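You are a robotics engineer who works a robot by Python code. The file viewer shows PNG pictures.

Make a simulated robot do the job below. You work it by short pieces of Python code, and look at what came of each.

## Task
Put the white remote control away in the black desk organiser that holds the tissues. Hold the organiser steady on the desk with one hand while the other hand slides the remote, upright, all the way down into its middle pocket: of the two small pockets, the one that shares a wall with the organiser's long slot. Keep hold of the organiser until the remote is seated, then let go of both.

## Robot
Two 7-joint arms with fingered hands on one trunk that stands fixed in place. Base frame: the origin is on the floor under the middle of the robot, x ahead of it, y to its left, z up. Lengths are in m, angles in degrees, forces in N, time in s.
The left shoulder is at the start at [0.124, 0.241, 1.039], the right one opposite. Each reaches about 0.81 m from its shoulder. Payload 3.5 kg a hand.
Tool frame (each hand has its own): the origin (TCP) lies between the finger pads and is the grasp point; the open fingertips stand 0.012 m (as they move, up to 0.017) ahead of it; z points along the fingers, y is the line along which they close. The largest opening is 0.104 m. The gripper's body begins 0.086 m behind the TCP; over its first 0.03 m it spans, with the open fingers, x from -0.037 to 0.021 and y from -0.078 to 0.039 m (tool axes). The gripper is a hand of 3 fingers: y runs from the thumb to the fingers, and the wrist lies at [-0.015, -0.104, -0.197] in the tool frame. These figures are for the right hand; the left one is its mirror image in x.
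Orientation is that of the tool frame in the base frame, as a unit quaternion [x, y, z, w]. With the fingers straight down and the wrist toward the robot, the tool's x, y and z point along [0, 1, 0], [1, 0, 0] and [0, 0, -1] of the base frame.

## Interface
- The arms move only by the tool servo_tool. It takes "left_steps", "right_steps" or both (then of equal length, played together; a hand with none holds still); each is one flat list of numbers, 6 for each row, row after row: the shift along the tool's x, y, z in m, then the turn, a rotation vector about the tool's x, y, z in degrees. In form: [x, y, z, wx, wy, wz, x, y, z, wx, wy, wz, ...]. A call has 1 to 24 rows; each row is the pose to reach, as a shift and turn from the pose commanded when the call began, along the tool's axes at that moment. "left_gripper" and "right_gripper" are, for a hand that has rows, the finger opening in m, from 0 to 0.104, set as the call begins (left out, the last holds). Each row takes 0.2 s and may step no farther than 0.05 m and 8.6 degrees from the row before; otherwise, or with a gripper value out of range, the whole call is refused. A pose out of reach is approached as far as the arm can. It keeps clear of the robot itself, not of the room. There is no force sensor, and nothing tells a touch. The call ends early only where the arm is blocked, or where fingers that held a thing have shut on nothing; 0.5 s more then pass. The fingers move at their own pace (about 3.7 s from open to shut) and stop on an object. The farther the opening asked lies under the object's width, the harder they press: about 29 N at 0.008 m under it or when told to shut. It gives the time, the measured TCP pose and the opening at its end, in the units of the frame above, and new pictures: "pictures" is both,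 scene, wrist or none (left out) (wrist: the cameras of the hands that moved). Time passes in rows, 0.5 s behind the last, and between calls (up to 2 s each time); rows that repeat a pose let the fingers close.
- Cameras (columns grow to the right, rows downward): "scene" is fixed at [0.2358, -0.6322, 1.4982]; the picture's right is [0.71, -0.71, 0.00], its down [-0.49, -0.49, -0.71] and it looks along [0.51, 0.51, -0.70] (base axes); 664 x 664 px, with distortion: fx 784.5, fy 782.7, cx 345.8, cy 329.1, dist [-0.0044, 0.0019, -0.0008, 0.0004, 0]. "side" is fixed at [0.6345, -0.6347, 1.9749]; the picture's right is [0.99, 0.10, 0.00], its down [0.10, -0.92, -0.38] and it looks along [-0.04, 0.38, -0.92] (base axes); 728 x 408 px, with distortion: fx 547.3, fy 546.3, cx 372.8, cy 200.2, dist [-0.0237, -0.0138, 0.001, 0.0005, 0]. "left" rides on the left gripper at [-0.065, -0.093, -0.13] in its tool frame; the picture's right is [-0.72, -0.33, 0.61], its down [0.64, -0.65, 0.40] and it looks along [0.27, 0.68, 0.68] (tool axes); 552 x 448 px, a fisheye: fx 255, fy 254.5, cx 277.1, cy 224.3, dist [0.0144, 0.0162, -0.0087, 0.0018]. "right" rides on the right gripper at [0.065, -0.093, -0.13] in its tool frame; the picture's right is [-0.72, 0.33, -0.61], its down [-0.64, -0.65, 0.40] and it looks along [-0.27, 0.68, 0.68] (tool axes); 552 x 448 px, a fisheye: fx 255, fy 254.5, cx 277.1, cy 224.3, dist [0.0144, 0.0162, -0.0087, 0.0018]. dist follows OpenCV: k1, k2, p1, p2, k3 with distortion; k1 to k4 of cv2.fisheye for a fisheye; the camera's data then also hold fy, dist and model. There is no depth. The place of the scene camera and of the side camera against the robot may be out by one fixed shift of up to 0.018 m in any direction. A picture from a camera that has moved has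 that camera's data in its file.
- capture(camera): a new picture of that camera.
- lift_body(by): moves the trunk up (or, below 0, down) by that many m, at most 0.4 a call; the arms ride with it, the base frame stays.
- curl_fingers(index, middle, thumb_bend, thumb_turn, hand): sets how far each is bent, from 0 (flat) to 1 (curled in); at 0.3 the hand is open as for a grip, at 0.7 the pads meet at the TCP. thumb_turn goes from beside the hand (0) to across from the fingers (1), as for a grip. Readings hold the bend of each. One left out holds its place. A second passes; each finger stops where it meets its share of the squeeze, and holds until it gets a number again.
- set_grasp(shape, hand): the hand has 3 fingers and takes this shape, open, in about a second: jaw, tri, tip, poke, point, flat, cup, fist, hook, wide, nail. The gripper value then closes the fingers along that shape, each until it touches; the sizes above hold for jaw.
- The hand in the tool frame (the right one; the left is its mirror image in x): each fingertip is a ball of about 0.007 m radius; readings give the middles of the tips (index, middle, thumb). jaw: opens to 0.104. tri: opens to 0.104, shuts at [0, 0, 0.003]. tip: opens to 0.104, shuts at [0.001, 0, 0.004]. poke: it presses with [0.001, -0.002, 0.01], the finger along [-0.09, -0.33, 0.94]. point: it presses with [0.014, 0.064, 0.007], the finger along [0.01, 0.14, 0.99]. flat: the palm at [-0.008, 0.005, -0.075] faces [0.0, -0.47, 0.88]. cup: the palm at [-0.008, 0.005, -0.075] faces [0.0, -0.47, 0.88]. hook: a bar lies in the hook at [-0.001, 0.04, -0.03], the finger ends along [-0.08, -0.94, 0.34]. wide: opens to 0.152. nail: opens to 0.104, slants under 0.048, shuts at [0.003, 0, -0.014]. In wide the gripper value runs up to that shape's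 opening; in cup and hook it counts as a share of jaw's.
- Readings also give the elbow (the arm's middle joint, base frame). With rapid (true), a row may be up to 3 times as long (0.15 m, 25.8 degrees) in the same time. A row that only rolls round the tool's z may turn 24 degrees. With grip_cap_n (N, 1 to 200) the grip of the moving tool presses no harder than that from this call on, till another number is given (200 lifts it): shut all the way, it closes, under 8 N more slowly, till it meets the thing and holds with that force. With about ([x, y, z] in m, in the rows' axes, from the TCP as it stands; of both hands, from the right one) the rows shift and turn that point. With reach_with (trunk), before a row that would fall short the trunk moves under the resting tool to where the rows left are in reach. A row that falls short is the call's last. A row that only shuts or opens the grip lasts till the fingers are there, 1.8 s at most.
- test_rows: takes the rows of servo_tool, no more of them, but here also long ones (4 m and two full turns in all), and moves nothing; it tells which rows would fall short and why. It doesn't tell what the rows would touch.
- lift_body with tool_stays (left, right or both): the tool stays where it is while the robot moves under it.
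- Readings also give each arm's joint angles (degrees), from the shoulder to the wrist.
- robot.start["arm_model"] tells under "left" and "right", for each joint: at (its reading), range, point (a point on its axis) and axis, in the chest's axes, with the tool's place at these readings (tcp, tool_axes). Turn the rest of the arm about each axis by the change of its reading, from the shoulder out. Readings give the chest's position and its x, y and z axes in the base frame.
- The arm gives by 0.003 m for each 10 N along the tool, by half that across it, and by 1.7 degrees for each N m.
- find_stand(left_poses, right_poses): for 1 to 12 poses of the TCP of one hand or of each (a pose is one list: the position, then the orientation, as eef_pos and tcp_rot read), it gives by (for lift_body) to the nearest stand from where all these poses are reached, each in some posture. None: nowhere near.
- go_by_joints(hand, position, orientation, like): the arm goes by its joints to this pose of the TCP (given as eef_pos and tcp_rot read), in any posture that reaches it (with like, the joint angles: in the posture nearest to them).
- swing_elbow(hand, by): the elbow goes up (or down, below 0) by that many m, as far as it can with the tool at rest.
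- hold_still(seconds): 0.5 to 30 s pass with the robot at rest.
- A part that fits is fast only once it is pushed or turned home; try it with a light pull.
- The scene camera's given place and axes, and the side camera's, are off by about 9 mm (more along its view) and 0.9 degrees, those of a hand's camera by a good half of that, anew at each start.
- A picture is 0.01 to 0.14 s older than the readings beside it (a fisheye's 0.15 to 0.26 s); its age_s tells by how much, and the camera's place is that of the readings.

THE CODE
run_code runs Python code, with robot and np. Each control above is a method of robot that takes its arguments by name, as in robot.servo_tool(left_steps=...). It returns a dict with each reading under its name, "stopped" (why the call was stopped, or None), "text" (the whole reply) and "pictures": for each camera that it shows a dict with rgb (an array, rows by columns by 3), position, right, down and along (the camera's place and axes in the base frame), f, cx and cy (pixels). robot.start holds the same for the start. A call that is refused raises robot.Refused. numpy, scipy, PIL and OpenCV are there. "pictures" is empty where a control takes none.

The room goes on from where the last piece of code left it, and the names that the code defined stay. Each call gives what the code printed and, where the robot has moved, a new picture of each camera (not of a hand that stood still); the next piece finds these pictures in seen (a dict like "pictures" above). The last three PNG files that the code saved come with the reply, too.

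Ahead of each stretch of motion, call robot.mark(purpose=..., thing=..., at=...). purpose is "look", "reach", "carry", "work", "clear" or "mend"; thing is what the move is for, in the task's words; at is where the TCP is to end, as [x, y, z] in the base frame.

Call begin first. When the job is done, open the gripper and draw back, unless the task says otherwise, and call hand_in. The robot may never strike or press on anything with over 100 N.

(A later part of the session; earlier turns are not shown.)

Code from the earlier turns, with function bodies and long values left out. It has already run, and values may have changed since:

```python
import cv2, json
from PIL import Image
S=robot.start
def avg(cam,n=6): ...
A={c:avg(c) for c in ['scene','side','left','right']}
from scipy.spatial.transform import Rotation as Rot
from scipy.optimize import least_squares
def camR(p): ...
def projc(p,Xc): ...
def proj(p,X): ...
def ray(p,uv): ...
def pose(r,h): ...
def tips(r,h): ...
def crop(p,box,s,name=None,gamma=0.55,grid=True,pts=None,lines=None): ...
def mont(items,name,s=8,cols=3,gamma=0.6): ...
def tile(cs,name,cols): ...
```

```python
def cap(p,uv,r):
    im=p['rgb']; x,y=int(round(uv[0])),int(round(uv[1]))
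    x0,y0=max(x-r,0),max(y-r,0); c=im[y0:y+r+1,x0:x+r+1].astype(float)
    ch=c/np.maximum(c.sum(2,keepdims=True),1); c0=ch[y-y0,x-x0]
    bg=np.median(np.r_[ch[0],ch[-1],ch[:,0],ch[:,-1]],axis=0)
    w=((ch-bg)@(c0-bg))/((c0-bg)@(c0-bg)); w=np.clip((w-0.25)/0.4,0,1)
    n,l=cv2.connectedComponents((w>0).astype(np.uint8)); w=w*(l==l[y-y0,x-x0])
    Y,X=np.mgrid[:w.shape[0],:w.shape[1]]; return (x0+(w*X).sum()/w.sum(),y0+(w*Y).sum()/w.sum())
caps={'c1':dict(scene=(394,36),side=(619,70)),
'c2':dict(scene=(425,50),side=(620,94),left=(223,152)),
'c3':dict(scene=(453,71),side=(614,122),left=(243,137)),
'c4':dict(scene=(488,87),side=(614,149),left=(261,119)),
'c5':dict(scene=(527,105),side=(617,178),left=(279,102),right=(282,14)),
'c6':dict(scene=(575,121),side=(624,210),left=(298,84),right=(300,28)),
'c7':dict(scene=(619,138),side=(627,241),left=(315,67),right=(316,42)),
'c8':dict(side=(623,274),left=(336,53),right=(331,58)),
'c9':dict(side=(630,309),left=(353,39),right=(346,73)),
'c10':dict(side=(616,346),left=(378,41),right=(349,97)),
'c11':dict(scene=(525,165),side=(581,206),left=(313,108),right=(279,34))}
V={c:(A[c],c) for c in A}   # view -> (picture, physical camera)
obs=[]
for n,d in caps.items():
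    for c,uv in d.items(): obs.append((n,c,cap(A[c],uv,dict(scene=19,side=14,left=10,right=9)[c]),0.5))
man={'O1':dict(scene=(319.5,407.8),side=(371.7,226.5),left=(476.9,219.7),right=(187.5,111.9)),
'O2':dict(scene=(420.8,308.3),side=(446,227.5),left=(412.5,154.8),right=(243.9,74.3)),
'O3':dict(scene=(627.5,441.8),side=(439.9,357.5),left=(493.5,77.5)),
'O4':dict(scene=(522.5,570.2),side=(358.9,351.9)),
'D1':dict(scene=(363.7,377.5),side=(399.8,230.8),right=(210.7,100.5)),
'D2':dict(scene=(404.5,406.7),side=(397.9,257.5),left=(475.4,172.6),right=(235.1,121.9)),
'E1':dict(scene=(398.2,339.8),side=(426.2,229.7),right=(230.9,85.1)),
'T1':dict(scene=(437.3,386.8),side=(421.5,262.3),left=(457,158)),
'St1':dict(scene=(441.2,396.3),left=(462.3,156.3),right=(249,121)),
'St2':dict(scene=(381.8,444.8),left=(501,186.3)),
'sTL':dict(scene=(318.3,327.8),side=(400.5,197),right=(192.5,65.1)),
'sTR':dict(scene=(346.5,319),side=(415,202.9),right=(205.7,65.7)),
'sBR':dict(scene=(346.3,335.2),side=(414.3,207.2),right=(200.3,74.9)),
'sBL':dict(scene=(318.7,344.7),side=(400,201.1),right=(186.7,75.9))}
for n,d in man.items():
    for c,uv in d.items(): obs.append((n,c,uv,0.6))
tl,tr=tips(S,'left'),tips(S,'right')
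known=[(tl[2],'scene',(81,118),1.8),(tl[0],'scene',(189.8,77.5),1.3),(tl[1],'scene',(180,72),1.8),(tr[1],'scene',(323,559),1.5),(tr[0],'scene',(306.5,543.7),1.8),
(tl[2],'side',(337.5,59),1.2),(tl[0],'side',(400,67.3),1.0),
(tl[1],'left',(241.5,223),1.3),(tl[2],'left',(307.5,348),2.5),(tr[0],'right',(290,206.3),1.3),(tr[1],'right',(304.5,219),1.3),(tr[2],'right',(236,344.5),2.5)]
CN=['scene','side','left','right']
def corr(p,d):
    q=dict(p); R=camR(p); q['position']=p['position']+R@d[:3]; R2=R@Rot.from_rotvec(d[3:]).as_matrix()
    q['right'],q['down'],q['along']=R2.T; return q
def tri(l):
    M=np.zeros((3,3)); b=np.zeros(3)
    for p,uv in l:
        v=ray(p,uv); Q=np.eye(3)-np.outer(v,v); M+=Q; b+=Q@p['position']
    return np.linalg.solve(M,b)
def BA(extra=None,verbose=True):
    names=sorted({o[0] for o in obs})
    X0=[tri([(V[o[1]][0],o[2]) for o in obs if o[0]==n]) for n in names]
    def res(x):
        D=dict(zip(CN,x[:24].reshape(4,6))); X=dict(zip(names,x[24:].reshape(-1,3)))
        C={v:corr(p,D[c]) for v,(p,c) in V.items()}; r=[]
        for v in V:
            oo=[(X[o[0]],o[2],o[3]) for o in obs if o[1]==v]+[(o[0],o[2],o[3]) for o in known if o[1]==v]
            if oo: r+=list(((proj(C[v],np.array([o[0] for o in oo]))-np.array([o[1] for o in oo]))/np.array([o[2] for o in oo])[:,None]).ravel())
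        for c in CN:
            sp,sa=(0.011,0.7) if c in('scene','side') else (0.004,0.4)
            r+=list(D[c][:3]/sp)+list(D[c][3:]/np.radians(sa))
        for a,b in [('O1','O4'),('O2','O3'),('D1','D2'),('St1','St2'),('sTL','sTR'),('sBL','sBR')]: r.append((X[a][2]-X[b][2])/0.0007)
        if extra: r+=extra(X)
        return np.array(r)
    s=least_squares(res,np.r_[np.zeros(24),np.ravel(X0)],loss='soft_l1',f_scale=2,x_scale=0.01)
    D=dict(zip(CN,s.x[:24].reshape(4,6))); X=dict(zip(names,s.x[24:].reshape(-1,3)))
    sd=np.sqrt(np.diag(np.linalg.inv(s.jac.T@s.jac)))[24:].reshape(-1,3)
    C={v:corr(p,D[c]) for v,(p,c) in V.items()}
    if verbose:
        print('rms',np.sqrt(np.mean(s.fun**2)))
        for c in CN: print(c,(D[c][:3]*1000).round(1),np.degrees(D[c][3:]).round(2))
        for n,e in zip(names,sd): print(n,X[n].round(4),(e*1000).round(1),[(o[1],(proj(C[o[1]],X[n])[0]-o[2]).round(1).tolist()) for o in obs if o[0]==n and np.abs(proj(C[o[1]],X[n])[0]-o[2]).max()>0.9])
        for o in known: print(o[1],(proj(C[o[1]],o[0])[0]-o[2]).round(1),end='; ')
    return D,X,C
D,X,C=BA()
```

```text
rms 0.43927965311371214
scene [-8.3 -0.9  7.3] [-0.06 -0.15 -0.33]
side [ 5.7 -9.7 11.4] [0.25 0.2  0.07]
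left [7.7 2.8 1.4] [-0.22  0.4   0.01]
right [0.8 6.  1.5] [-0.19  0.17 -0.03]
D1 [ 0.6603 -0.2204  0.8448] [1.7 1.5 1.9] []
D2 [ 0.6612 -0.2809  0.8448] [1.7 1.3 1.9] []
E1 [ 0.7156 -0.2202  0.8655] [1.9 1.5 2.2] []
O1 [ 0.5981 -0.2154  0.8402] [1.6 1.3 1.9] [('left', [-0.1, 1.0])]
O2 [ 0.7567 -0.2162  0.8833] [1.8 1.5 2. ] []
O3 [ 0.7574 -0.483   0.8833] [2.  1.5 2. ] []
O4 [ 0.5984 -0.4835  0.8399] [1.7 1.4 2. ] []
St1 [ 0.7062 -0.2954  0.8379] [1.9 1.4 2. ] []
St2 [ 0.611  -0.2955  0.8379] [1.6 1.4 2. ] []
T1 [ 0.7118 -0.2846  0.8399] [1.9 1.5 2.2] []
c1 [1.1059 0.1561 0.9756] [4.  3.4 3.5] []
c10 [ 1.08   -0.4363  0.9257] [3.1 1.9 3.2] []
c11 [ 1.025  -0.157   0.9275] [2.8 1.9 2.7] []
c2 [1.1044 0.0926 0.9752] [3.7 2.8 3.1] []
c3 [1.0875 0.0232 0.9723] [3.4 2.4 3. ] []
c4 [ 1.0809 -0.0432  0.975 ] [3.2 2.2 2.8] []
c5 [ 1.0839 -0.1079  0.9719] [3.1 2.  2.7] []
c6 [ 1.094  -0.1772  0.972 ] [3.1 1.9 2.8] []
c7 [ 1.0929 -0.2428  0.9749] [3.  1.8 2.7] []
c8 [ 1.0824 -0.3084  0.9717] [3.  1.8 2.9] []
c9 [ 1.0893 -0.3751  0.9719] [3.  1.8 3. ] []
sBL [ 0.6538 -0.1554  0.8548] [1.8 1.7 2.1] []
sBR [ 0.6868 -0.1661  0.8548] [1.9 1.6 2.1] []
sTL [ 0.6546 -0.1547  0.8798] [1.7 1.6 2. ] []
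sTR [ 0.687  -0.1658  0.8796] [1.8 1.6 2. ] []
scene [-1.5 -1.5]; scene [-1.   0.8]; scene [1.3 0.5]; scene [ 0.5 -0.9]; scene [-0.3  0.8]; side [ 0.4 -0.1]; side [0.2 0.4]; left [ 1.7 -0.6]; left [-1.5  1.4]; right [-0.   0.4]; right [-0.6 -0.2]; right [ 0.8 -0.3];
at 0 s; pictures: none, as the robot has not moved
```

```python
from scipy.spatial import ConvexHull
from scipy.ndimage import map_coordinates
def fib(n):
    i=np.arange(n)+.5; z=1-2*i/n; t=np.pi*(1+5**.5)*i; return np.c_[np.sqrt(1-z*z)*np.cos(t),np.sqrt(1-z*z)*np.sin(t),z]
SP=fib(160); SG=np.array([[a,b,c] for a in(-1,1) for b in(-1,1) for c in(-1,1)])
def rbox(c,R,dim,r):
    return c+((SG*(np.array(dim)/2-r))[:,None,:]+r*SP[None]).reshape(-1,3)@R.T
def hull(p,P):
    u=proj(p,P); h=u[ConvexHull(u).vertices]; return np.r_[h,h[:1]]
def edgepts(p,h,w=3,thr=12,step=1.5):
    g=p['rgb'].astype(float).mean(2); d=np.r_[0,np.cumsum(np.linalg.norm(np.diff(h,axis=0),axis=1))]
    out=[]
    for s in np.arange(0,d[-1],step):
        f=lambda s:np.array([np.interp(s%d[-1],d,h[:,0]),np.interp(s%d[-1],d,h[:,1])])
        q=f(s); t=f(s+.5)-f(s-.5); t/=np.linalg.norm(t); n=np.array([t[1],-t[0]])
        if n@(q-h.mean(0))<0: n=-n
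        k=np.arange(-w,w+.01,.1); v=map_coordinates(g,[q[1]+k*n[1],q[0]+k*n[0]],order=1)
        gr=-(v[10:]-v[:-10]); i=gr.argmax()
        if gr[i]>thr and 0<i<len(gr)-1:
            ww=np.clip(gr-0.5*gr[i],0,None)*(np.abs(np.arange(len(gr))-i)<12)
            out.append(q+(ww@k[5:-5])/ww.sum()*n)
    return np.array(out)
def sdist(p,P,E):
    eq=ConvexHull(proj(p,P)).equations; return (E@eq[:,:2].T+eq[:,2]).max(1)
Rz=lambda a:Rot.from_euler('z',a,degrees=True).as_matrix()
Ry=lambda a:Rot.from_euler('y',a,degrees=True).as_matrix()
Rx=lambda a:Rot.from_euler('x',a,degrees=True).as_matrix()
x=np.array([0.674,-0.150,0.827,-18.5,0.048,0.022,0.14,0.007])
mk=lambda x:rbox(x[:3],Rz(x[3]),x[4:7],x[7])
for w in(5,3,2):
    E={c:edgepts(C[c],hull(C[c],mk(x)),w) for c in CN}
    s=least_squares(lambda x:np.concatenate([sdist(C[c],mk(x),E[c]) for c in CN]),x,loss='soft_l1',f_scale=0.4,x_scale=[.001]*3+[1]+[.001]*4,diff_step=1e-4); x=s.x
    print(x.round(4),np.sqrt(np.mean(s.fun**2)))
REM=x.copy(); print('bottom',x[2]-x[6]/2,'top',x[2]+x[6]/2)
bx=dict(scene=(285,295,375,405),side=(365,150,455,260),left=(375,165,465,275),right=(140,30,230,140))
tile([crop(C[c],bx[c],5,lines=[hull(C[c],mk(x))]) for c in CN],'a.png',2)
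def onz(p,uv,z):
    v=ray(p,uv); return p['position']+v*(z-p['position'][2])/v[2]
def ony(p,uv,y):
    v=ray(p,uv); return p['position']+v*(y-p['position'][1])/v[1]
def onx(p,uv,x):
    v=ray(p,uv); return p['position']+v*(x-p['position'][0])/v[0]
print('floor',ony(C['scene'],(361.3,425.3),-0.2190),ony(C['side'],(412,243.7),-0.2190),ony(C['left'],(473.5,199.5),-0.282))
print('table edge',[onz(C['side'],u,x[2]-x[6]/2).round(3) for u in[(343,180),(337,225),(316,380)]])
print('cup',tri([(C['scene'],(143.5,292)),(C['side'],(372,111)),(C['left'],(351,341))]))
print('tissue',tri([(C['scene'],(442.5,428)),(C['side'],(394.5,279)),(C['left'],(491.5,152.5)),(C['right'],(258.5,137))]),tri([(C['scene'],(520,490.5)),(C['side'],(389.5,329)),(C['left'],(522.5,121.5)),(C['right'],(298.5,177))]))
```

```text
[ 6.74300e-01 -1.49700e-01  8.22900e-01 -1.91264e+01  4.98000e-02
  2.10000e-02  1.35900e-01  8.10000e-03] 0.5640355969246995
[ 6.74300e-01 -1.49700e-01  8.22700e-01 -1.93267e+01  4.98000e-02
  2.11000e-02  1.35900e-01  8.20000e-03] 0.4231345128491653
[ 6.74300e-01 -1.49700e-01  8.22700e-01 -1.94229e+01  4.97000e-02
  2.11000e-02  1.35800e-01  8.00000e-03] 0.33370302768153814
bottom 0.7547904991042873 top 0.8906335960865612
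floor [ 0.66022271 -0.219       0.75868   ] [ 0.69227427 -0.219       0.76088677] [ 0.66694474 -0.282       0.73701804]
table edge [array([ 0.513, -0.071,  0.755]), array([ 0.513, -0.189,  0.755]), array([ 0.513, -0.54 ,  0.755])]
cup [0.56878759 0.07380861 0.84349987]
tissue [ 0.66017097 -0.33137746  0.85509154] [ 0.65674836 -0.43466002  0.85462871]
at 0 s; pictures: a.png
```

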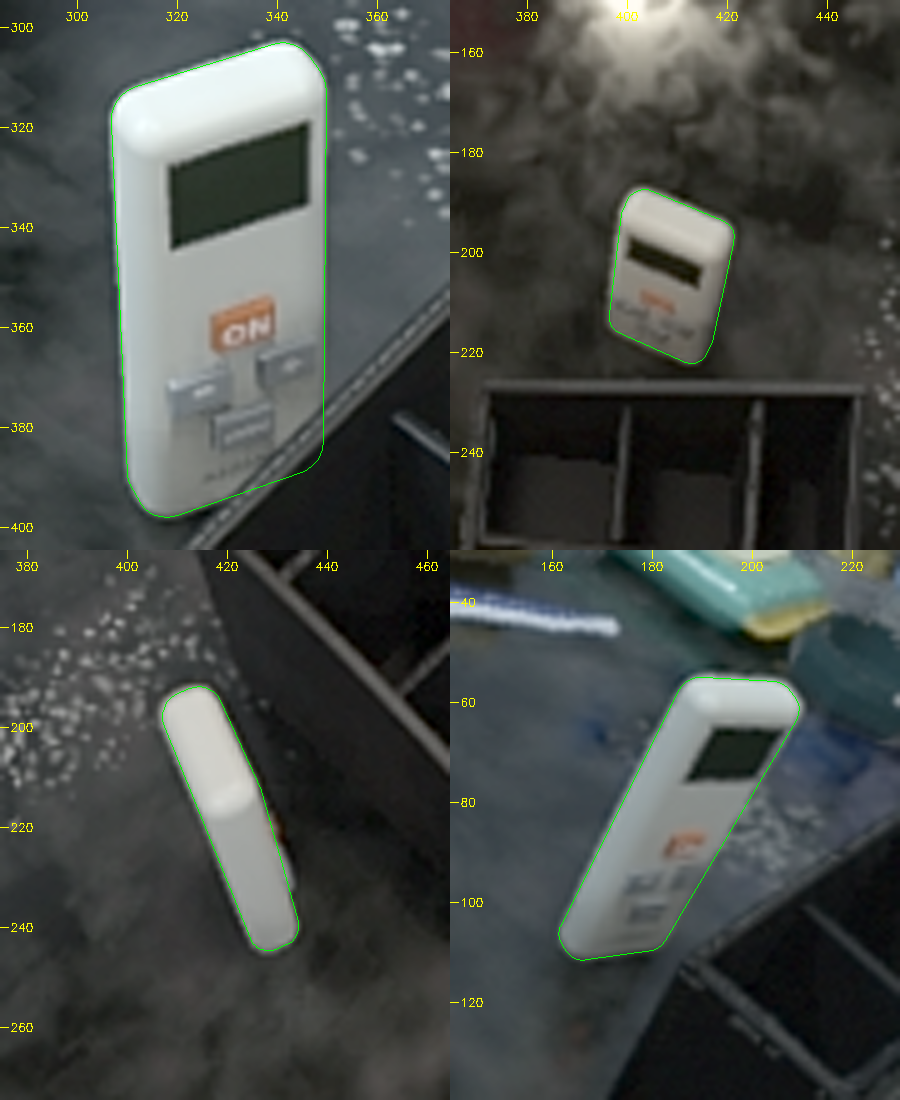

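```python
np.set_printoptions(suppress=True,precision=4,linewidth=160)
AM=S['arm_model']
def chest(r): return np.array(r['chest position']),np.array(r['chest axes']).T
def FK(h,q,r=S):
    m=AM[h]; R=np.eye(3); t=np.zeros(3); pts=[]
    for i in range(7):
        a=np.array(m['axis'][i]); a/=np.linalg.norm(a); p=np.array(m['point'][i]); pts.append(R@p+t)
        Ri=Rot.from_rotvec(a*np.radians(q[i]-m['at'][i])).as_matrix()
        t=R@(p-Ri@p)+t; R=R@Ri
    cp,cR=chest(r)
    return cp+cR@(R@np.array(m['tcp'])+t), Rot.from_matrix(cR@R@np.array(m['tool_axes']).T).as_matrix(), cp+np.array(pts)@cR.T
for h in('left','right'):
    p,R,pts=FK(h,S[h+'_joint angles']); print(p,'\n',pts,'\n in tool',(pts[-2:]-p)@R)
def IK(h,p,R,q0,r=S,w=0.002):
    rg=np.array(AM[h]['range']); q0=np.clip(q0,rg[:,0]+.5,rg[:,1]-.5)
    def f(q):
        a,B,_=FK(h,q,r); return np.r_[(a-p)*1000,np.degrees(Rot.from_matrix(B@R.T).as_rotvec())*2,w*(q-q0)]
    s=least_squares(f,q0,bounds=(rg[:,0],rg[:,1]),max_nfev=60); return s.x,np.linalg.norm(s.fun[:6])
def RL(yaw,pitch):  # left hand: fingers point along heading yaw, pitched down; y to the heading's left
    z=np.array([np.cos(np.radians(pitch)),0,-np.sin(np.radians(pitch))]); y=np.array([0,1.,0])
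    return Rz(yaw)@np.c_[np.cross(y,z),y,z]
R0=np.array([[0,1,0],[1,0,0],[0,0,-1.]]).T
def rel(p0,R0_,p,R): return list(map(float,np.r_[R0_.T@(np.array(p)-p0),np.degrees(Rot.from_matrix(R0_.T@R).as_rotvec())]))
pl,Rl=pose(S,'left'); pr,Rr=pose(S,'right')
for pit in(40,50,60):
    seq=[((0.655,-0.143,0.93),RL(-19.4,pit)),((0.674,-0.15,0.877),RL(-19.4,pit)),((0.674,-0.15,1.01),RL(-19.4,pit)),((0.685,-0.25,1.01),RL(-90,pit)),((0.685,-0.25,0.882),RL(-90,pit))]
    t=robot.test_rows(left_steps=sum([rel(pl,Rl,*s) for s in seq],[])); print(pit,t['text'])
for nm,p,R in[('back',(0.736,-0.445,0.864),R0),('side20',(0.685,-0.483,0.86),Ry(-20)@Rz(90)@R0),('side30',(0.685,-0.483,0.86),Ry(-30)@Rz(90)@R0)]:
    t=robot.test_rows(right_steps=rel(pr,Rr,np.array(p)+[0,0,.06],R)+rel(pr,Rr,p,R)); print(nm,t['text'])
print(t.keys())
```

```text
[0.5716 0.0002 1.1387] 
 [[0.1232 0.173  1.0401]
 [0.1232 0.24   1.0401]
 [0.2086 0.2408 1.0701]
 [0.4023 0.2193 1.1561]
 [0.4417 0.1594 1.2162]
 [0.4673 0.015  1.336 ]
 [0.5003 0.0151 1.292 ]] 
 in tool [[ 0.015  -0.1044 -0.1972]
 [ 0.0151 -0.0714 -0.1533]]
[ 0.3651 -0.3975  0.9847] 
 [[ 0.1232 -0.174   1.0401]
 [ 0.1232 -0.241   1.0401]
 [ 0.1185 -0.3271  1.0127]
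 [ 0.1247 -0.5358  0.9702]
 [ 0.1762 -0.5128  1.0449]
 [ 0.2604 -0.4127  1.1819]
 [ 0.2935 -0.4127  1.138 ]] 
 in tool [[-0.0152 -0.1044 -0.1973]
 [-0.0151 -0.0714 -0.1534]]
40 left hand would fall short: row 1, 2, 3, 4 (row 1: joint 2 at its end (1 is at the shoulder); short by 0.012 m and 4.0 degrees; another posture of the arm reaches the last pose; with reach_with the robot looks for a place from which the rows are in reach)
left fingertips at the last pose, as now bent (base frame): [[0.743, -0.256, 0.885], [0.744, -0.245, 0.871], [0.626, -0.251, 0.881]]
50 left hand would fall short: row 1, 2, 3, 4, 5 (row 1: joint 2 at its end (1 is at the shoulder); short by 0.028 m and 8.0 degrees; another posture of the arm reaches the last pose; with reach_with the robot looks for a place from which the rows are in reach)
left fingertips at the last pose, as now bent (base frame): [[0.743, -0.256, 0.884], [0.744, -0.244, 0.872], [0.626, -0.251, 0.881]]
60 left hand would fall short: row 1, 2, 3, 4, 5 (row 1: joint 2 at its end (1 is at the shoulder); short by 0.05 m and 13.0 degrees; no clear posture reaches the last pose from here; it does with the tool turned by [-21.0, -18.0, 11.0] degrees about the base axes; with reach_with the robot looks for a place from which the rows are in reach)
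left fingertips at the last pose, as now bent (base frame): [[0.743, -0.256, 0.883], [0.744, -0.242, 0.873], [0.626, -0.251, 0.881]]
back every row is in reach
right fingertips at the last pose, as now bent (base frame): [[0.794, -0.44, 0.86], [0.795, -0.457, 0.859], [0.677, -0.446, 0.861]]
side20 right hand would fall short: row 1, 2 (row 1: the arm is stretched; short by 0.029 m and 8.0 degrees; no clear posture reaches the last pose from here; it does with the tool turned by [-20.0, -21.0, -7.0] degrees about the base axes; with reach_with the robot looks for a place from which the rows are in reach)
right fingertips at the last pose, as now bent (base frame): [[0.68, -0.426, 0.854], [0.696, -0.425, 0.859], [0.685, -0.543, 0.857]]
side30 right hand would fall short: row 1, 2 (row 1: the arm is stretched; short by 0.007 m and 2.0 degrees; the last pose is in reach with the trunk moved by -0.05 m; with reach_with the robot looks for a place from which the rows are in reach)
right fingertips at the last pose, as now bent (base frame): [[0.681, -0.426, 0.854], [0.696, -0.425, 0.861], [0.686, -0.543, 0.857]]
dict_keys(['stopped', 'text', 'right hand would fall short', 'right fingertips at the last pose, as now bent (base frame)', 'pictures'])
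at 0 s; pictures: scene, side
```

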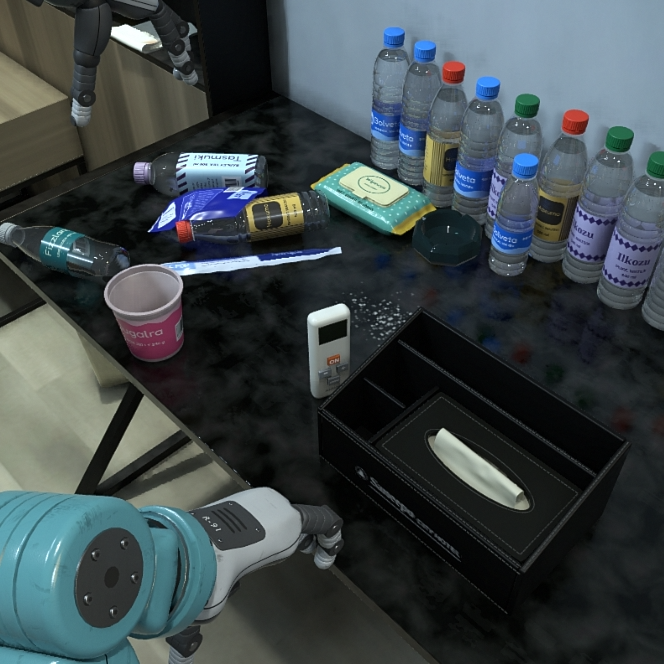

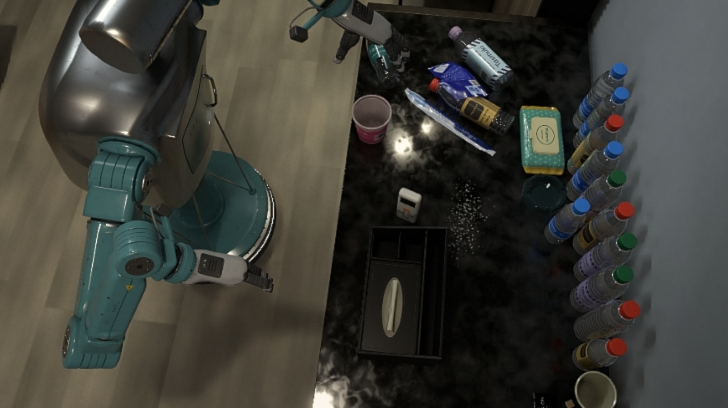

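```python
rng=np.random.default_rng(0)
def best(h,p,R,n=8,r=S):
    rg=np.array(AM[h]['range']); out=[]
    for k in range(n):
        q0=rg[:,0]+(rg[:,1]-rg[:,0])*(0.15+0.7*rng.random(7))
        if k==0: q0=np.clip(r[h+'_joint angles'],rg[:,0]+1,rg[:,1]-1)
        def f(q):
            a,B,_=FK(h,q,r); m=np.minimum(q-rg[:,0],rg[:,1]-q)
            return np.r_[(a-p)*1000,np.degrees(Rot.from_matrix(B@R.T).as_rotvec())*2,0.02*np.maximum(0,25-m)]
        s=least_squares(f,q0,bounds=(rg[:,0],rg[:,1]),max_nfev=40); q=s.x
        out.append((round(np.linalg.norm(s.fun[:6]),0),-np.minimum(q-rg[:,0],rg[:,1]-q).min().round(0),k,q.round(0).tolist(),FK(h,q,r)[2][3].round(2).tolist()))
    return sorted(out)[0]
import time; t0=time.time()
for pit in(25,35,45):
    for nm,p,R in[('pick',(0.674,-0.15,0.877),RL(-19.4,pit)),('up',(0.674,-0.15,1.01),RL(-40,pit)),('over70',(0.685,-0.25,1.01),RL(-70,pit)),('in70',(0.685,-0.25,0.882),RL(-70,pit)),('over90',(0.685,-0.25,1.01),RL(-90,pit)),('in90',(0.685,-0.25,0.882),RL(-90,pit))]:
        print(pit,nm,best('left',np.array(p),R,n=3))
print(time.time()-t0)
```

```text
25 pick (np.float64(7.0), np.float64(-0.0), 0, [92.0, -23.0, -90.0, 55.0, 5.0, -94.0, 170.0], [0.38, 0.1, 0.97])
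25 up (np.float64(0.0), np.float64(-14.0), 1, [119.0, -9.0, -97.0, 76.0, -147.0, 83.0, -13.0], [0.41, 0.16, 1.1])
25 over70 (np.float64(0.0), np.float64(-10.0), 1, [117.0, -13.0, -97.0, 58.0, -141.0, 43.0, -34.0], [0.41, 0.14, 1.09])
25 in70 (np.float64(0.0), np.float64(-9.0), 0, [91.0, -14.0, -84.0, 55.0, 11.0, -42.0, 142.0], [0.4, 0.14, 0.96])
25 over90 (np.float64(0.0), np.float64(-13.0), 2, [112.0, -10.0, -90.0, 49.0, -107.0, 24.0, -83.0], [0.41, 0.16, 1.07])
25 in90 (np.float64(0.0), np.float64(-11.0), 0, [92.0, -12.0, -81.0, 46.0, 53.0, -19.0, 94.0], [0.4, 0.15, 0.97])
35 pick (np.float64(11.0), np.float64(-0.0), 0, [97.0, -23.0, -90.0, 54.0, 18.0, -94.0, 164.0], [0.39, 0.1, 0.99])
35 up (np.float64(0.0), np.float64(-9.0), 0, [105.0, -14.0, -73.0, 69.0, 20.0, -92.0, 141.0], [0.41, 0.14, 1.04])
35 over70 (np.float64(0.0), np.float64(-5.0), 0, [113.0, -18.0, -82.0, 50.0, 44.0, -53.0, 121.0], [0.4, 0.12, 1.07])
35 in70 (np.float64(0.0), np.float64(-5.0), 0, [97.0, -18.0, -86.0, 51.0, 26.0, -47.0, 130.0], [0.4, 0.12, 0.99])
35 over90 (np.float64(0.0), np.float64(-8.0), 0, [112.0, -15.0, -81.0, 42.0, 74.0, -37.0, 83.0], [0.41, 0.13, 1.07])
35 in90 (np.float64(0.0), np.float64(-9.0), 0, [98.0, -14.0, -85.0, 43.0, 60.0, -27.0, 88.0], [0.41, 0.14, 1.0])
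45 pick (np.float64(16.0), np.float64(-0.0), 0, [101.0, -23.0, -90.0, 52.0, 29.0, -92.0, 157.0], [0.39, 0.1, 1.01])
45 up (np.float64(0.0), np.float64(-7.0), 1, [122.0, -16.0, -90.0, 59.0, -131.0, 86.0, -39.0], [0.4, 0.13, 1.11])
45 over70 (np.float64(4.0), np.float64(-0.0), 0, [120.0, -23.0, -90.0, 39.0, 61.0, -53.0, 111.0], [0.38, 0.1, 1.1])
45 in70 (np.float64(1.0), np.float64(-0.0), 0, [103.0, -23.0, -90.0, 41.0, 41.0, -50.0, 118.0], [0.39, 0.1, 1.02])
45 over90 (np.float64(1.0), np.float64(-0.0), 0, [119.0, -23.0, -90.0, 27.0, 90.0, -43.0, 70.0], [0.38, 0.1, 1.1])
45 in90 (np.float64(0.0), np.float64(-3.0), 0, [103.0, -20.0, -90.0, 35.0, 70.0, -34.0, 80.0], [0.4, 0.11, 1.02])
3.9563944339752197
at 0 s; pictures: none, as the robot has not moved
```

```python
from scipy.spatial.transform import Slerp
from scipy.special import comb
def ease(n,k=0.25):
    t=np.linspace(0,1,1001); v=np.minimum(1,np.minimum(t,1-t)/k); v=np.sin(v*np.pi/2); s=np.cumsum(v); s/=s[-1]
    return np.interp(np.arange(1,n+1)/n,t,s)
def path(ctrl,Ra,Rb,n,r0=0,r1=1):
    ctrl=np.array(ctrl,float); m=len(ctrl)-1; t=np.linspace(0,1,400)[:,None]
    B=sum(comb(m,i)*t**i*(1-t)**(m-i)*ctrl[i] for i in range(m+1))
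    d=np.r_[0,np.cumsum(np.linalg.norm(np.diff(B,axis=0),axis=1)+1e-12)]; d/=d[-1]
    sl=Slerp([0,1],Rot.from_matrix([Ra,Rb]))
    return [(np.array([np.interp(s,d,B[:,k]) for k in range(3)]),sl(np.clip((s-r0)/(r1-r0),0,1)).as_matrix()) for s in ease(n)]
CMD={'left':pose(S,'left'),'right':pose(S,'right')}
def rows(h,pp): return sum([rel(*CMD[h],p,R) for p,R in pp],[])
def stepmax(h,pp):
    q=[CMD[h]]+pp
    return round(max(np.linalg.norm(a[0]-b[0]) for a,b in zip(q,q[1:])),3),round(max(np.degrees(Rot.from_matrix(a[1].T@b[1]).magnitude()) for a,b in zip(q,q[1:])),1)
def spheres(h,p,R,g):
    o=g/2+0.007; L=[]
    def seg(a,b,ra,rb,n=7):
        for t in np.linspace(0,1,n): L.append(np.r_[np.array(a)*(1-t)+np.array(b)*t,ra*(1-t)+rb*t])
    for xt,xk in((.006,.013),(-.011,-.016)):
        mid=((xt+xk)/2,max(o+.012,.026),-.04)
        seg((xt,o,.007),mid,.008,.010); seg(mid,(xk,.025,-.088),.010,.013)
    seg((0,-o,.006),(0,-o-.01,-.035),.009,.012); seg((0,-o-.01,-.035),(0,-.05,-.095),.012,.026)
    seg((-.008,.01,-.098),(-.012,-.04,-.125),.03,.035); seg((-.015,-.065,-.145),(-.015,-.104,-.197),.045,.055)
    seg((.065,-.093,-.13),(.02,-.09,-.17),.022,.012)
    L=np.array(L)
    if h=='left': L[:,0]*=-1
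    return p+L[:,:3]@R.T,L[:,3]
def gap(a,b):
    d=np.linalg.norm(a[0][:,None]-b[0][None],axis=2)-a[1][:,None]-b[1][None]; i=np.unravel_index(d.argmin(),d.shape); return round(d.min(),3),int(i[0]//7),int(i[1]//7)
PLg=np.array([0.632,-0.2158,0.839])
for a,b in((15,35),(15,40),(20,38)):
    RLg=Ry(-b)@Rz(-90)@Ry(-a)@R0
    print('L',a,b,best('left',PLg,RLg,1))
    for t in(0,10):
        Rp=Rz(70.7)@Rx(t)@R0; Rq=Rx(t)@R0; sl=spheres('left',PLg,RLg,.03)
        print('  t',t,gap(sl,spheres('right',np.array([.6743,-.1497,.878]),Rp,.05)),gap(sl,spheres('right',np.array([.685,-.25,.882]),Rq,.04)))
for t in(0,5,10):
    Rp=Rz(70.7)@Rx(t)@R0; Rq=Rx(t)@R0
    for p,R in(((.6743,-.1497,.878),Rp),((.6743,-.1497,.97),Rp),((.685,-.25,1.01),Rq),((.685,-.25,.882),Rq)): print(t,best('right',np.array(p),R,1))
```

```text
L 15 35 (np.float64(0.0), np.float64(-17.0), 0, [97.0, -6.0, -87.0, 62.0, 77.0, -29.0, -39.0], [0.42, 0.18, 0.99])
  t 0 (np.float64(0.025), 4, 4) (np.float64(0.015), 2, 4)
  t 10 (np.float64(0.024), 4, 4) (np.float64(0.015), 2, 4)
L 15 40 (np.float64(0.0), np.float64(-18.0), 0, [93.0, -5.0, -83.0, 66.0, 64.0, -30.0, -35.0], [0.41, 0.19, 0.97])
  t 0 (np.float64(0.026), 4, 4) (np.float64(0.016), 2, 4)
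  t 10 (np.float64(0.026), 4, 4) (np.float64(0.016), 2, 4)
L 20 38 (np.float64(0.0), np.float64(-19.0), 0, [92.0, -4.0, -81.0, 64.0, 77.0, -27.0, -48.0], [0.41, 0.19, 0.97])
  t 0 (np.float64(0.026), 4, 4) (np.float64(0.016), 2, 4)
  t 10 (np.float64(0.025), 4, 4) (np.float64(0.016), 2, 4)
0 (np.float64(0.0), np.float64(-43.0), 0, [104.0, 29.0, -75.0, 60.0, 105.0, -72.0, -43.0], [0.4, -0.36, 1.03])
0 (np.float64(0.0), np.float64(-25.0), 0, [106.0, 22.0, -53.0, 52.0, 91.0, -90.0, -40.0], [0.41, -0.33, 1.05])
0 (np.float64(0.0), np.float64(-14.0), 0, [99.0, 29.0, -40.0, 78.0, 47.0, -101.0, 27.0], [0.4, -0.37, 1.03])
0 (np.float64(0.0), np.float64(-6.0), 0, [-45.0, 141.0, 53.0, 87.0, 83.0, -48.0, 53.0], [0.35, -0.41, 1.14])
5 (np.float64(0.0), np.float64(-39.0), 0, [105.0, 26.0, -77.0, 51.0, 111.0, -76.0, -46.0], [0.41, -0.35, 1.04])
5 (np.float64(0.0), np.float64(-25.0), 0, [110.0, 20.0, -60.0, 43.0, 99.0, -90.0, -44.0], [0.41, -0.32, 1.07])
5 (np.float64(0.0), np.float64(-19.0), 0, [101.0, 33.0, -43.0, 78.0, 55.0, -96.0, 30.0], [0.39, -0.39, 1.03])
5 (np.float64(0.0), np.float64(-40.0), 0, [94.0, 44.0, -63.0, 87.0, 60.0, -75.0, 41.0], [0.36, -0.43, 1.0])
10 (np.float64(0.0), np.float64(-35.0), 0, [107.0, 22.0, -80.0, 40.0, 117.0, -80.0, -50.0], [0.41, -0.33, 1.04])
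10 (np.float64(0.0), np.float64(-23.0), 0, [115.0, 15.0, -71.0, 28.0, 111.0, -92.0, -49.0], [0.42, -0.29, 1.09])
10 (np.float64(0.0), np.float64(-20.0), 0, [99.0, 34.0, -40.0, 78.0, 57.0, -95.0, 31.0], [0.38, -0.39, 1.03])
10 (np.float64(0.0), np.float64(-41.0), 0, [90.0, 44.0, -58.0, 86.0, 61.0, -74.0, 39.0], [0.35, -0.43, 0.99])
at 0 s; pictures: none, as the robot has not moved
```

```python
RLg=Ry(-35)@Rz(-90)@Ry(-15)@R0
TT=5
RRp=Rz(70.7)@Rx(TT)@R0; RRq=Rx(TT)@R0
PLpre=PLg+np.array([-0.02,0,0.05]); PRpre=np.array([.6743,-.1497,.93])
n=20
ppl=path([pl,(0.585,-0.13,1.03),PLpre+[-0.02,0.005,0.06],PLpre],Rl,RLg,n)
ppr=path([pr,(0.55,-0.36,1.0),PRpre+[-0.01,-0.05,0.07],PRpre],Rr,RRp,n)
print(stepmax('left',ppl),stepmax('right',ppr))
print([gap(spheres('left',*a,max(.032,.104-.0056*i)),spheres('right',*b,max(.05,.104-.0056*i)))[0] for i,(a,b) in enumerate(zip(ppl,ppr))])
print(robot.test_rows(left_steps=rows('left',ppl),right_steps=rows('right',ppr))['text'])
L2=ppl[3::4]+[(PLg,RLg)]*4; R2=ppr[3::4]+[(np.array(p),R) for p,R in(((.6743,-.1497,.878),RRp),((.6743,-.1497,1.0),Rz(-20)@RRp),((.685,-.25,1.01),RRq),((.685,-.25,.882),RRq))]
print(robot.test_rows(left_steps=rows('left',L2),right_steps=rows('right',R2))['text'])
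```

```text
(np.float64(0.021), np.float64(6.1)) (np.float64(0.026), np.float64(4.3))
[np.float64(0.321), np.float64(0.307), np.float64(0.287), np.float64(0.263), np.float64(0.238), np.float64(0.216), np.float64(0.197), np.float64(0.169), np.float64(0.129), np.float64(0.092), np.float64(0.058), np.float64(0.035), np.float64(0.02), np.float64(0.014), np.float64(0.012), np.float64(0.015), np.float64(0.036), np.float64(0.044), np.float64(0.044), np.float64(0.043)]
right hand would fall short: row 17, 18, 19, 20 (row 17: joint 2 at its end (1 is at the shoulder); short by 0.01 m and 2.0 degrees; another posture of the arm reaches the last pose; with reach_with the robot looks for a place from which the rows are in reach)
left fingertips at the last pose, as now bent (base frame): [[0.601, -0.272, 0.896], [0.615, -0.273, 0.905], [0.622, -0.159, 0.875]]
right fingertips at the last pose, as now bent (base frame): [[0.688, -0.094, 0.927], [0.704, -0.098, 0.925], [0.654, -0.206, 0.927]]
right hand would fall short: row 5, 6, 7 (row 5: joint 2 at its end (1 is at the shoulder); short by 0.04 m and 7.0 degrees; another posture of the arm reaches the last pose; with reach_with the robot looks for a place from which the rows are in reach)
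left fingertips at the last pose, as now bent (base frame): [[0.621, -0.272, 0.846], [0.635, -0.273, 0.855], [0.642, -0.159, 0.825]]
right fingertips at the last pose, as now bent (base frame): [[0.743, -0.244, 0.879], [0.744, -0.261, 0.876], [0.626, -0.25, 0.879]]
at 0 s; pictures: scene, side
```

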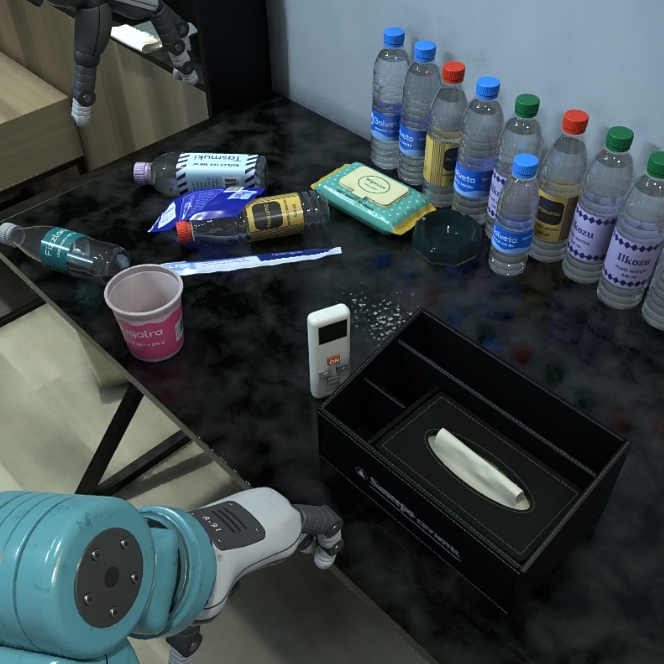

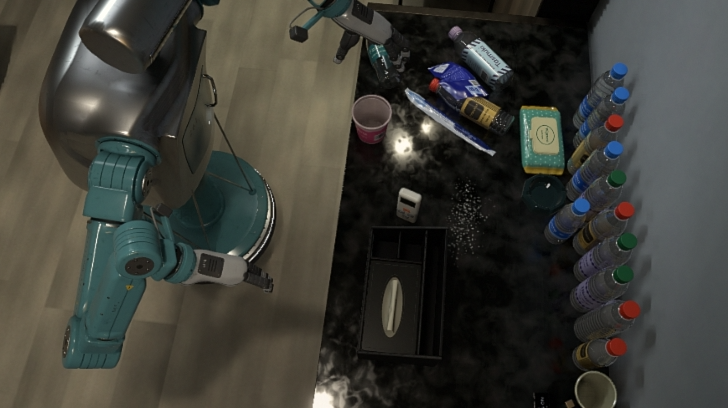

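```python
def tail(TT,aa=0):
    Rq=Rx(TT)@Ry(-aa)@R0; Rp=Rz(70.7)@Rq
    return Rp,[(np.array(p),R) for p,R in(((.6743,-.1497,.878),Rp),((.6743,-.1497,.93),Rp),((.6743,-.1497,1.0),Rz(-20)@Rp),((.685,-.25,1.01),Rq),((.685,-.25,.882),Rq))]
for TT in(5,0,-5,-10,-15):
    Rp,tl_=tail(TT)
    for nm,ctrl,r0,r1 in[('a',[pr,(0.55,-0.36,1.0),PRpre+[-0.01,-0.05,0.07],PRpre],0,1),('early',[pr,(0.55,-0.36,1.0),PRpre+[-0.01,-0.05,0.07],PRpre],0,.55),('in',[pr,(0.45,-0.22,1.0),PRpre+[-0.03,-0.01,0.07],PRpre],0,1),('in-early',[pr,(0.45,-0.22,1.0),PRpre+[-0.03,-0.01,0.07],PRpre],0,.6),('in-late',[pr,(0.45,-0.22,.95),PRpre+[-0.03,-0.01,0.04],PRpre],0.3,1),('low',[pr,(0.45,-0.3,.9),PRpre+[-0.03,-0.03,0.04],PRpre],0,1)]:
        pp=path(ctrl,Rr,Rp,18,r0,r1)
        print(TT,nm,robot.test_rows(right_steps=rows('right',pp+tl_))['text'].split('\n')[0][:150])
```

```text
5 a right hand would fall short: row 15, 16, 17, 18, 19, 20, 21 (row 15: joint 2 at its end (1 is at the shoulder); short by 0.004 m and 1.0 degrees; anot
5 early right hand would fall short: row 15, 16, 17, 18, 19, 20, 21 (row 15: joint 2 at its end (1 is at the shoulder); short by 0.025 m and 0.0 degrees; anot
5 in right hand would fall short: row 16, 17, 18, 19, 20, 21 (row 16: joint 2 at its end (1 is at the shoulder); short by 0.018 m and 3.0 degrees; another 
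5 in-early right hand would fall short: row 15, 16, 17, 18, 19, 20, 21 (row 15: joint 2 at its end (1 is at the shoulder); short by 0.008 m and 0.0 degrees; anot
5 in-late right hand would fall short: row 16, 17, 18, 19, 20, 21 (row 16: joint 2 at its end (1 is at the shoulder); short by 0.007 m and 2.0 degrees; another 
5 low right hand would fall short: row 16, 17, 18, 19, 20, 21 (row 16: joint 2 at its end (1 is at the shoulder); short by 0.009 m and 2.0 degrees; another 
0 a right hand would fall short: row 16, 17, 18, 19, 20, 21 (row 16: joint 2 at its end (1 is at the shoulder); short by 0.01 m and 2.0 degrees; another p
0 early right hand would fall short: row 16, 17, 18, 19, 20, 21 (row 16: joint 2 at its end (1 is at the shoulder); short by 0.022 m and 0.0 degrees; another 
0 in right hand would fall short: row 16, 17, 18, 19, 20, 21 (row 16: joint 2 at its end (1 is at the shoulder); short by 0.006 m and 1.0 degrees; another 
0 in-early right hand would fall short: row 16, 17, 18, 19, 20, 21 (row 16: joint 2 at its end (1 is at the shoulder); short by 0.015 m and 0.0 degrees; another 
0 in-late right hand would fall short: row 17, 18, 19, 20, 21 (row 17: joint 2 at its end (1 is at the shoulder); short by 0.013 m and 3.0 degrees; another post
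0 low right hand would fall short: row 17, 18, 19, 20, 21 (row 17: joint 2 at its end (1 is at the shoulder); short by 0.013 m and 2.0 degrees; another post
-5 a right hand would fall short: row 17, 18, 19, 20, 21 (row 17: joint 2 at its end (1 is at the shoulder); short by 0.007 m and 1.0 degrees; another post
-5 early right hand would fall short: row 17, 18, 19, 20, 21 (row 17: joint 1, 2 at its end (1 is at the shoulder); short by 0.008 m and 0.0 degrees; another p
-5 in right hand would fall short: row 17, 18, 19, 20, 21 (row 17: joint 2 at its end (1 is at the shoulder); short by 0.006 m and 1.0 degrees; another post
-5 in-early right hand would fall short: row 17, 18, 19, 20, 21 (row 17: joint 2 at its end (1 is at the shoulder); short by 0.01 m and 0.0 degrees; another postu
-5 in-late right hand would fall short: row 18, 19, 20, 21 (row 18: joint 2 at its end (1 is at the shoulder); short by 0.007 m and 2.0 degrees; another posture 
-5 low right hand would fall short: row 18, 19, 20, 21 (row 18: joint 1, 2 at its end (1 is at the shoulder); short by 0.007 m and 1.0 degrees; another postu
-10 a every row is in reach
-10 early every row is in reach
-10 in every row is in reach
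-10 in-early every row is in reach
-10 in-late every row is in reach
-10 low every row is in reach
-15 a every row is in reach
-15 early every row is in reach
-15 in every row is in reach
-15 in-early every row is in reach
-15 in-late every row is in reach
-15 low every row is in reach
at 0 s; pictures: scene, side
```

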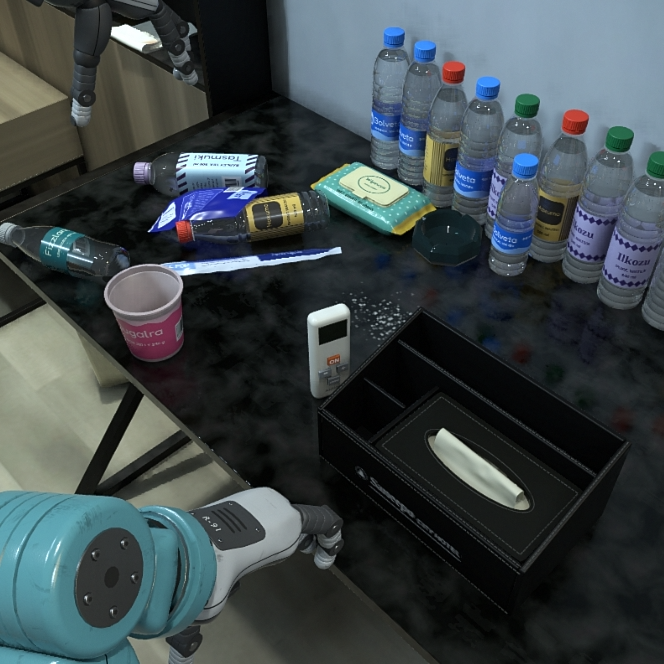

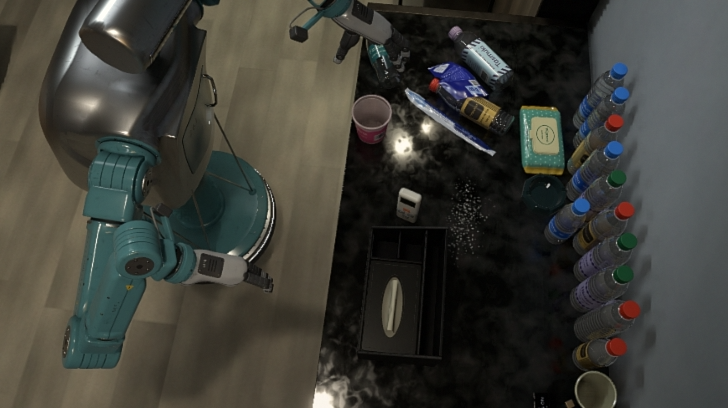

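```python
def go(left=None,right=None,**kw):
    global last
    a={}
    if left: a['left_steps']=rows('left',left)
    if right: a['right_steps']=rows('right',right)
    r=robot.servo_tool(**a,**kw); last=r
    for h,pp in(('left',left),('right',right)):
        if pp:
            CMD[h]=pp[-1]; p,R=pose(r,h)
            print(h,'err mm',((p-pp[-1][0])*1000).round(1),'deg',np.degrees(Rot.from_matrix(R@pp[-1][1].T).as_rotvec()).round(2))
    print(r['stopped']); print(r['text']); return r
PLpre=PLg+np.array([-0.012,0,0.045])
ppl=path([pl,(0.585,-0.13,1.03),PLpre+[-0.015,0.005,0.05],PLpre],Rl,RLg,17)
print(stepmax('left',ppl)); t=robot.test_rows(left_steps=rows('left',ppl))['text']; print(t)
assert t.startswith('every')
robot.mark(purpose='reach',thing='black desk organiser',at=PLg.tolist())
r1=go(left=ppl,left_gripper=0.032)
```

```text
(np.float64(0.025), np.float64(7.2))
every row is in reach
left fingertips at the last pose, as now bent (base frame): [[0.609, -0.272, 0.891], [0.623, -0.273, 0.9], [0.63, -0.159, 0.87]]
left err mm [0.8 0.1 0.4] deg [0.06 0.14 0.03]
None
time_s: 3.8
left_eef_pos: [0.6208, -0.2157, 0.8844]
left_tcp_rot: [0.946, -0.039, 0.297, 0.124]
left_finger_gap: 0.0312
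left_shape: jaw
left_bend: [0.58, 0.58, 0.58, 1.0]
left_fingertips: [[-0.0057, 0.0235, 0.0035], [0.0109, 0.0231, 0.004], [-0.0005, -0.0223, 0.0033]]
left_joint angles: [102.7, -4.2, -85.8, 67.3, 75.8, -33.2, -31.6]
left_elbow: [0.423, 0.1892, 1.0165]
right_eef_pos: [0.366, -0.3969, 0.9844]
right_tcp_rot: [0.707, 0.708, -0.001, 0.001]
right_finger_gap: 0.1036
right_shape: jaw
right_bend: [0.3, 0.3, 0.3, 0.97]
right_fingertips: [[0.006, 0.0576, 0.0029], [-0.0105, 0.0593, 0.0036], [-0.0004, -0.0588, 0.002]]
right_joint angles: [7.1, 72.3, 62.1, 138.1, 92.1, -108.2, 33.8]
right_elbow: [0.1258, -0.5343, 0.9685]
left joints allow a turn about the tool's z of: [40.0, 0.0]
trunk travel left (down, up): [-0.139, 0.615]
chest position: [0.1043, 0.0007, 1.0436]
chest axes: [[0.9563, 0.0, -0.2923], [0.0, 1.0, 0.0001], [0.2923, -0.0001, 0.9563]]
at 4 s; pictures: scene, left, side
```

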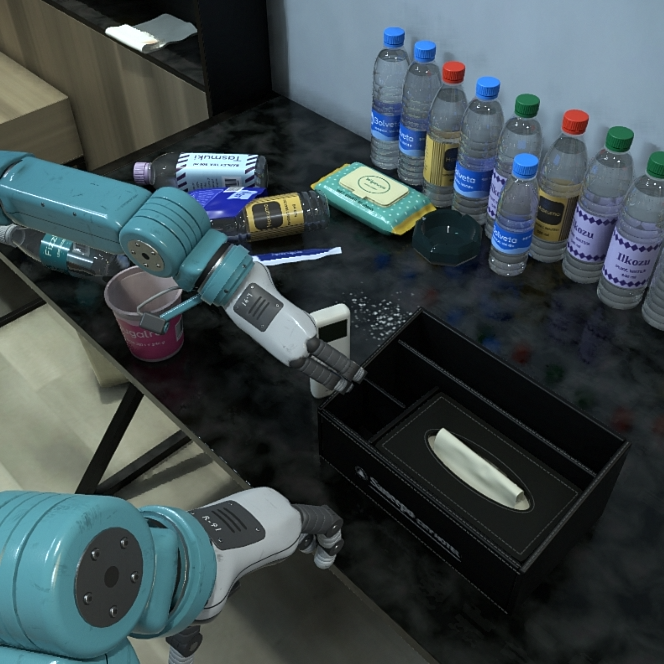

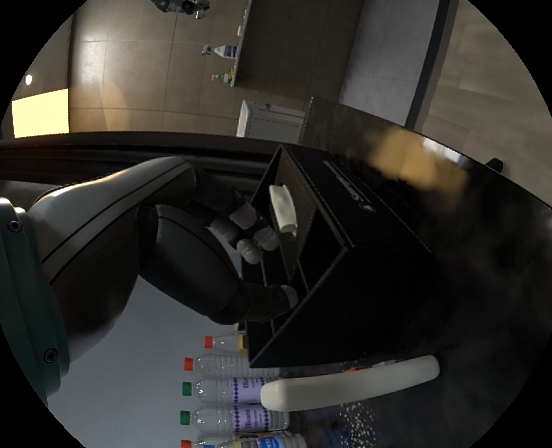

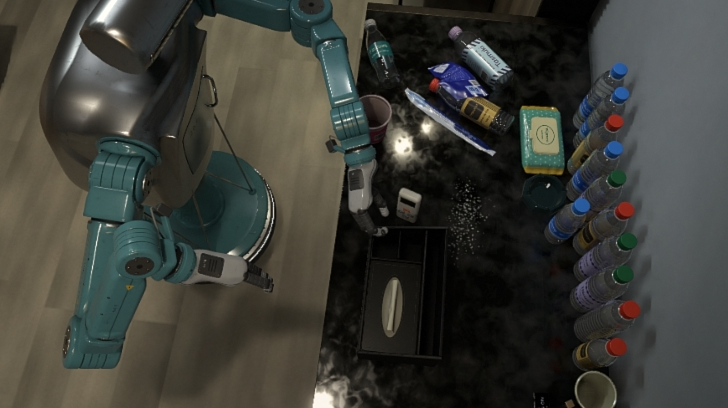

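```python
B1={c:avg(c,4) for c in CN}
C1={c:corr(B1[c],D[c]) for c in CN}
t1=tips(r1,'left'); print(t1)
keys=['O1','O2','O3','O4','D1','D2','E1','T1','c6','c7','c8','c9','c10']
allp=np.array([X[k] for k in keys])
print({k:proj(C1['left'],X[k])[0].round(1).tolist() for k in keys})
for c in CN: print(c,proj(C1[c],t1).round(1).tolist())
crop(C1['left'],(225,135,365,315),6,'a.png',gamma=0.45,pts=proj(C1['left'],np.r_[allp,t1]))
crop(C1['left'],(170,320,450,448),4,'b.png',gamma=0.5,pts=proj(C1['left'],np.r_[allp,t1]),lines=[hull(C1['left'],mk(REM))])
def around(p,P,w,s,**k):
    u=proj(p,P); m=u.mean(0).astype(int); x0,y0=max(m[0]-w,0),max(m[1]-w,0)
    return crop(p,(x0,y0,x0+2*w,y0+2*w),s,pts=u,**k)
tile([around(C1[c],t1,30,8) for c in('scene','side','right')],'c.png',3)
```

```text
scene 0.6296234021904741 None
side 0.6023785028678409 None
left 1.959603677621182 None
right 1.8913558378810567 None
[[ 0.6146 -0.2393  0.8833]
 [ 0.6285 -0.2391  0.8923]
 [ 0.6255 -0.195   0.8768]]
{'O1': [338.1, 247.1], 'O2': [244.7, 364.1], 'O3': [234.9, 226.5], 'O4': [275.8, 144.7], 'D1': [305.0, 303.1], 'D2': [290.1, 257.8], 'E1': [268.1, 340.6], 'T1': [283.0, 290.2], 'c6': [183.8, 449.7], 'c7': [182.6, 420.1], 'c8': [184.5, 391.0], 'c9': [185.9, 366.4], 'c10': [205.7, 344.1]}
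scene [[346.3, 385.2], [355.7, 372.2], [324.6, 361.9]]
side [[378.4, 231.1], [385.1, 230.2], [385.4, 213.2]]
left [[266.2, 241.6], [251.2, 255.8], [282.4, 297.4]]
right [[215.4, 99.4], [222.5, 93.0], [197.9, 83.8]]
at 4 s; pictures: a.png, b.png, c.png
```

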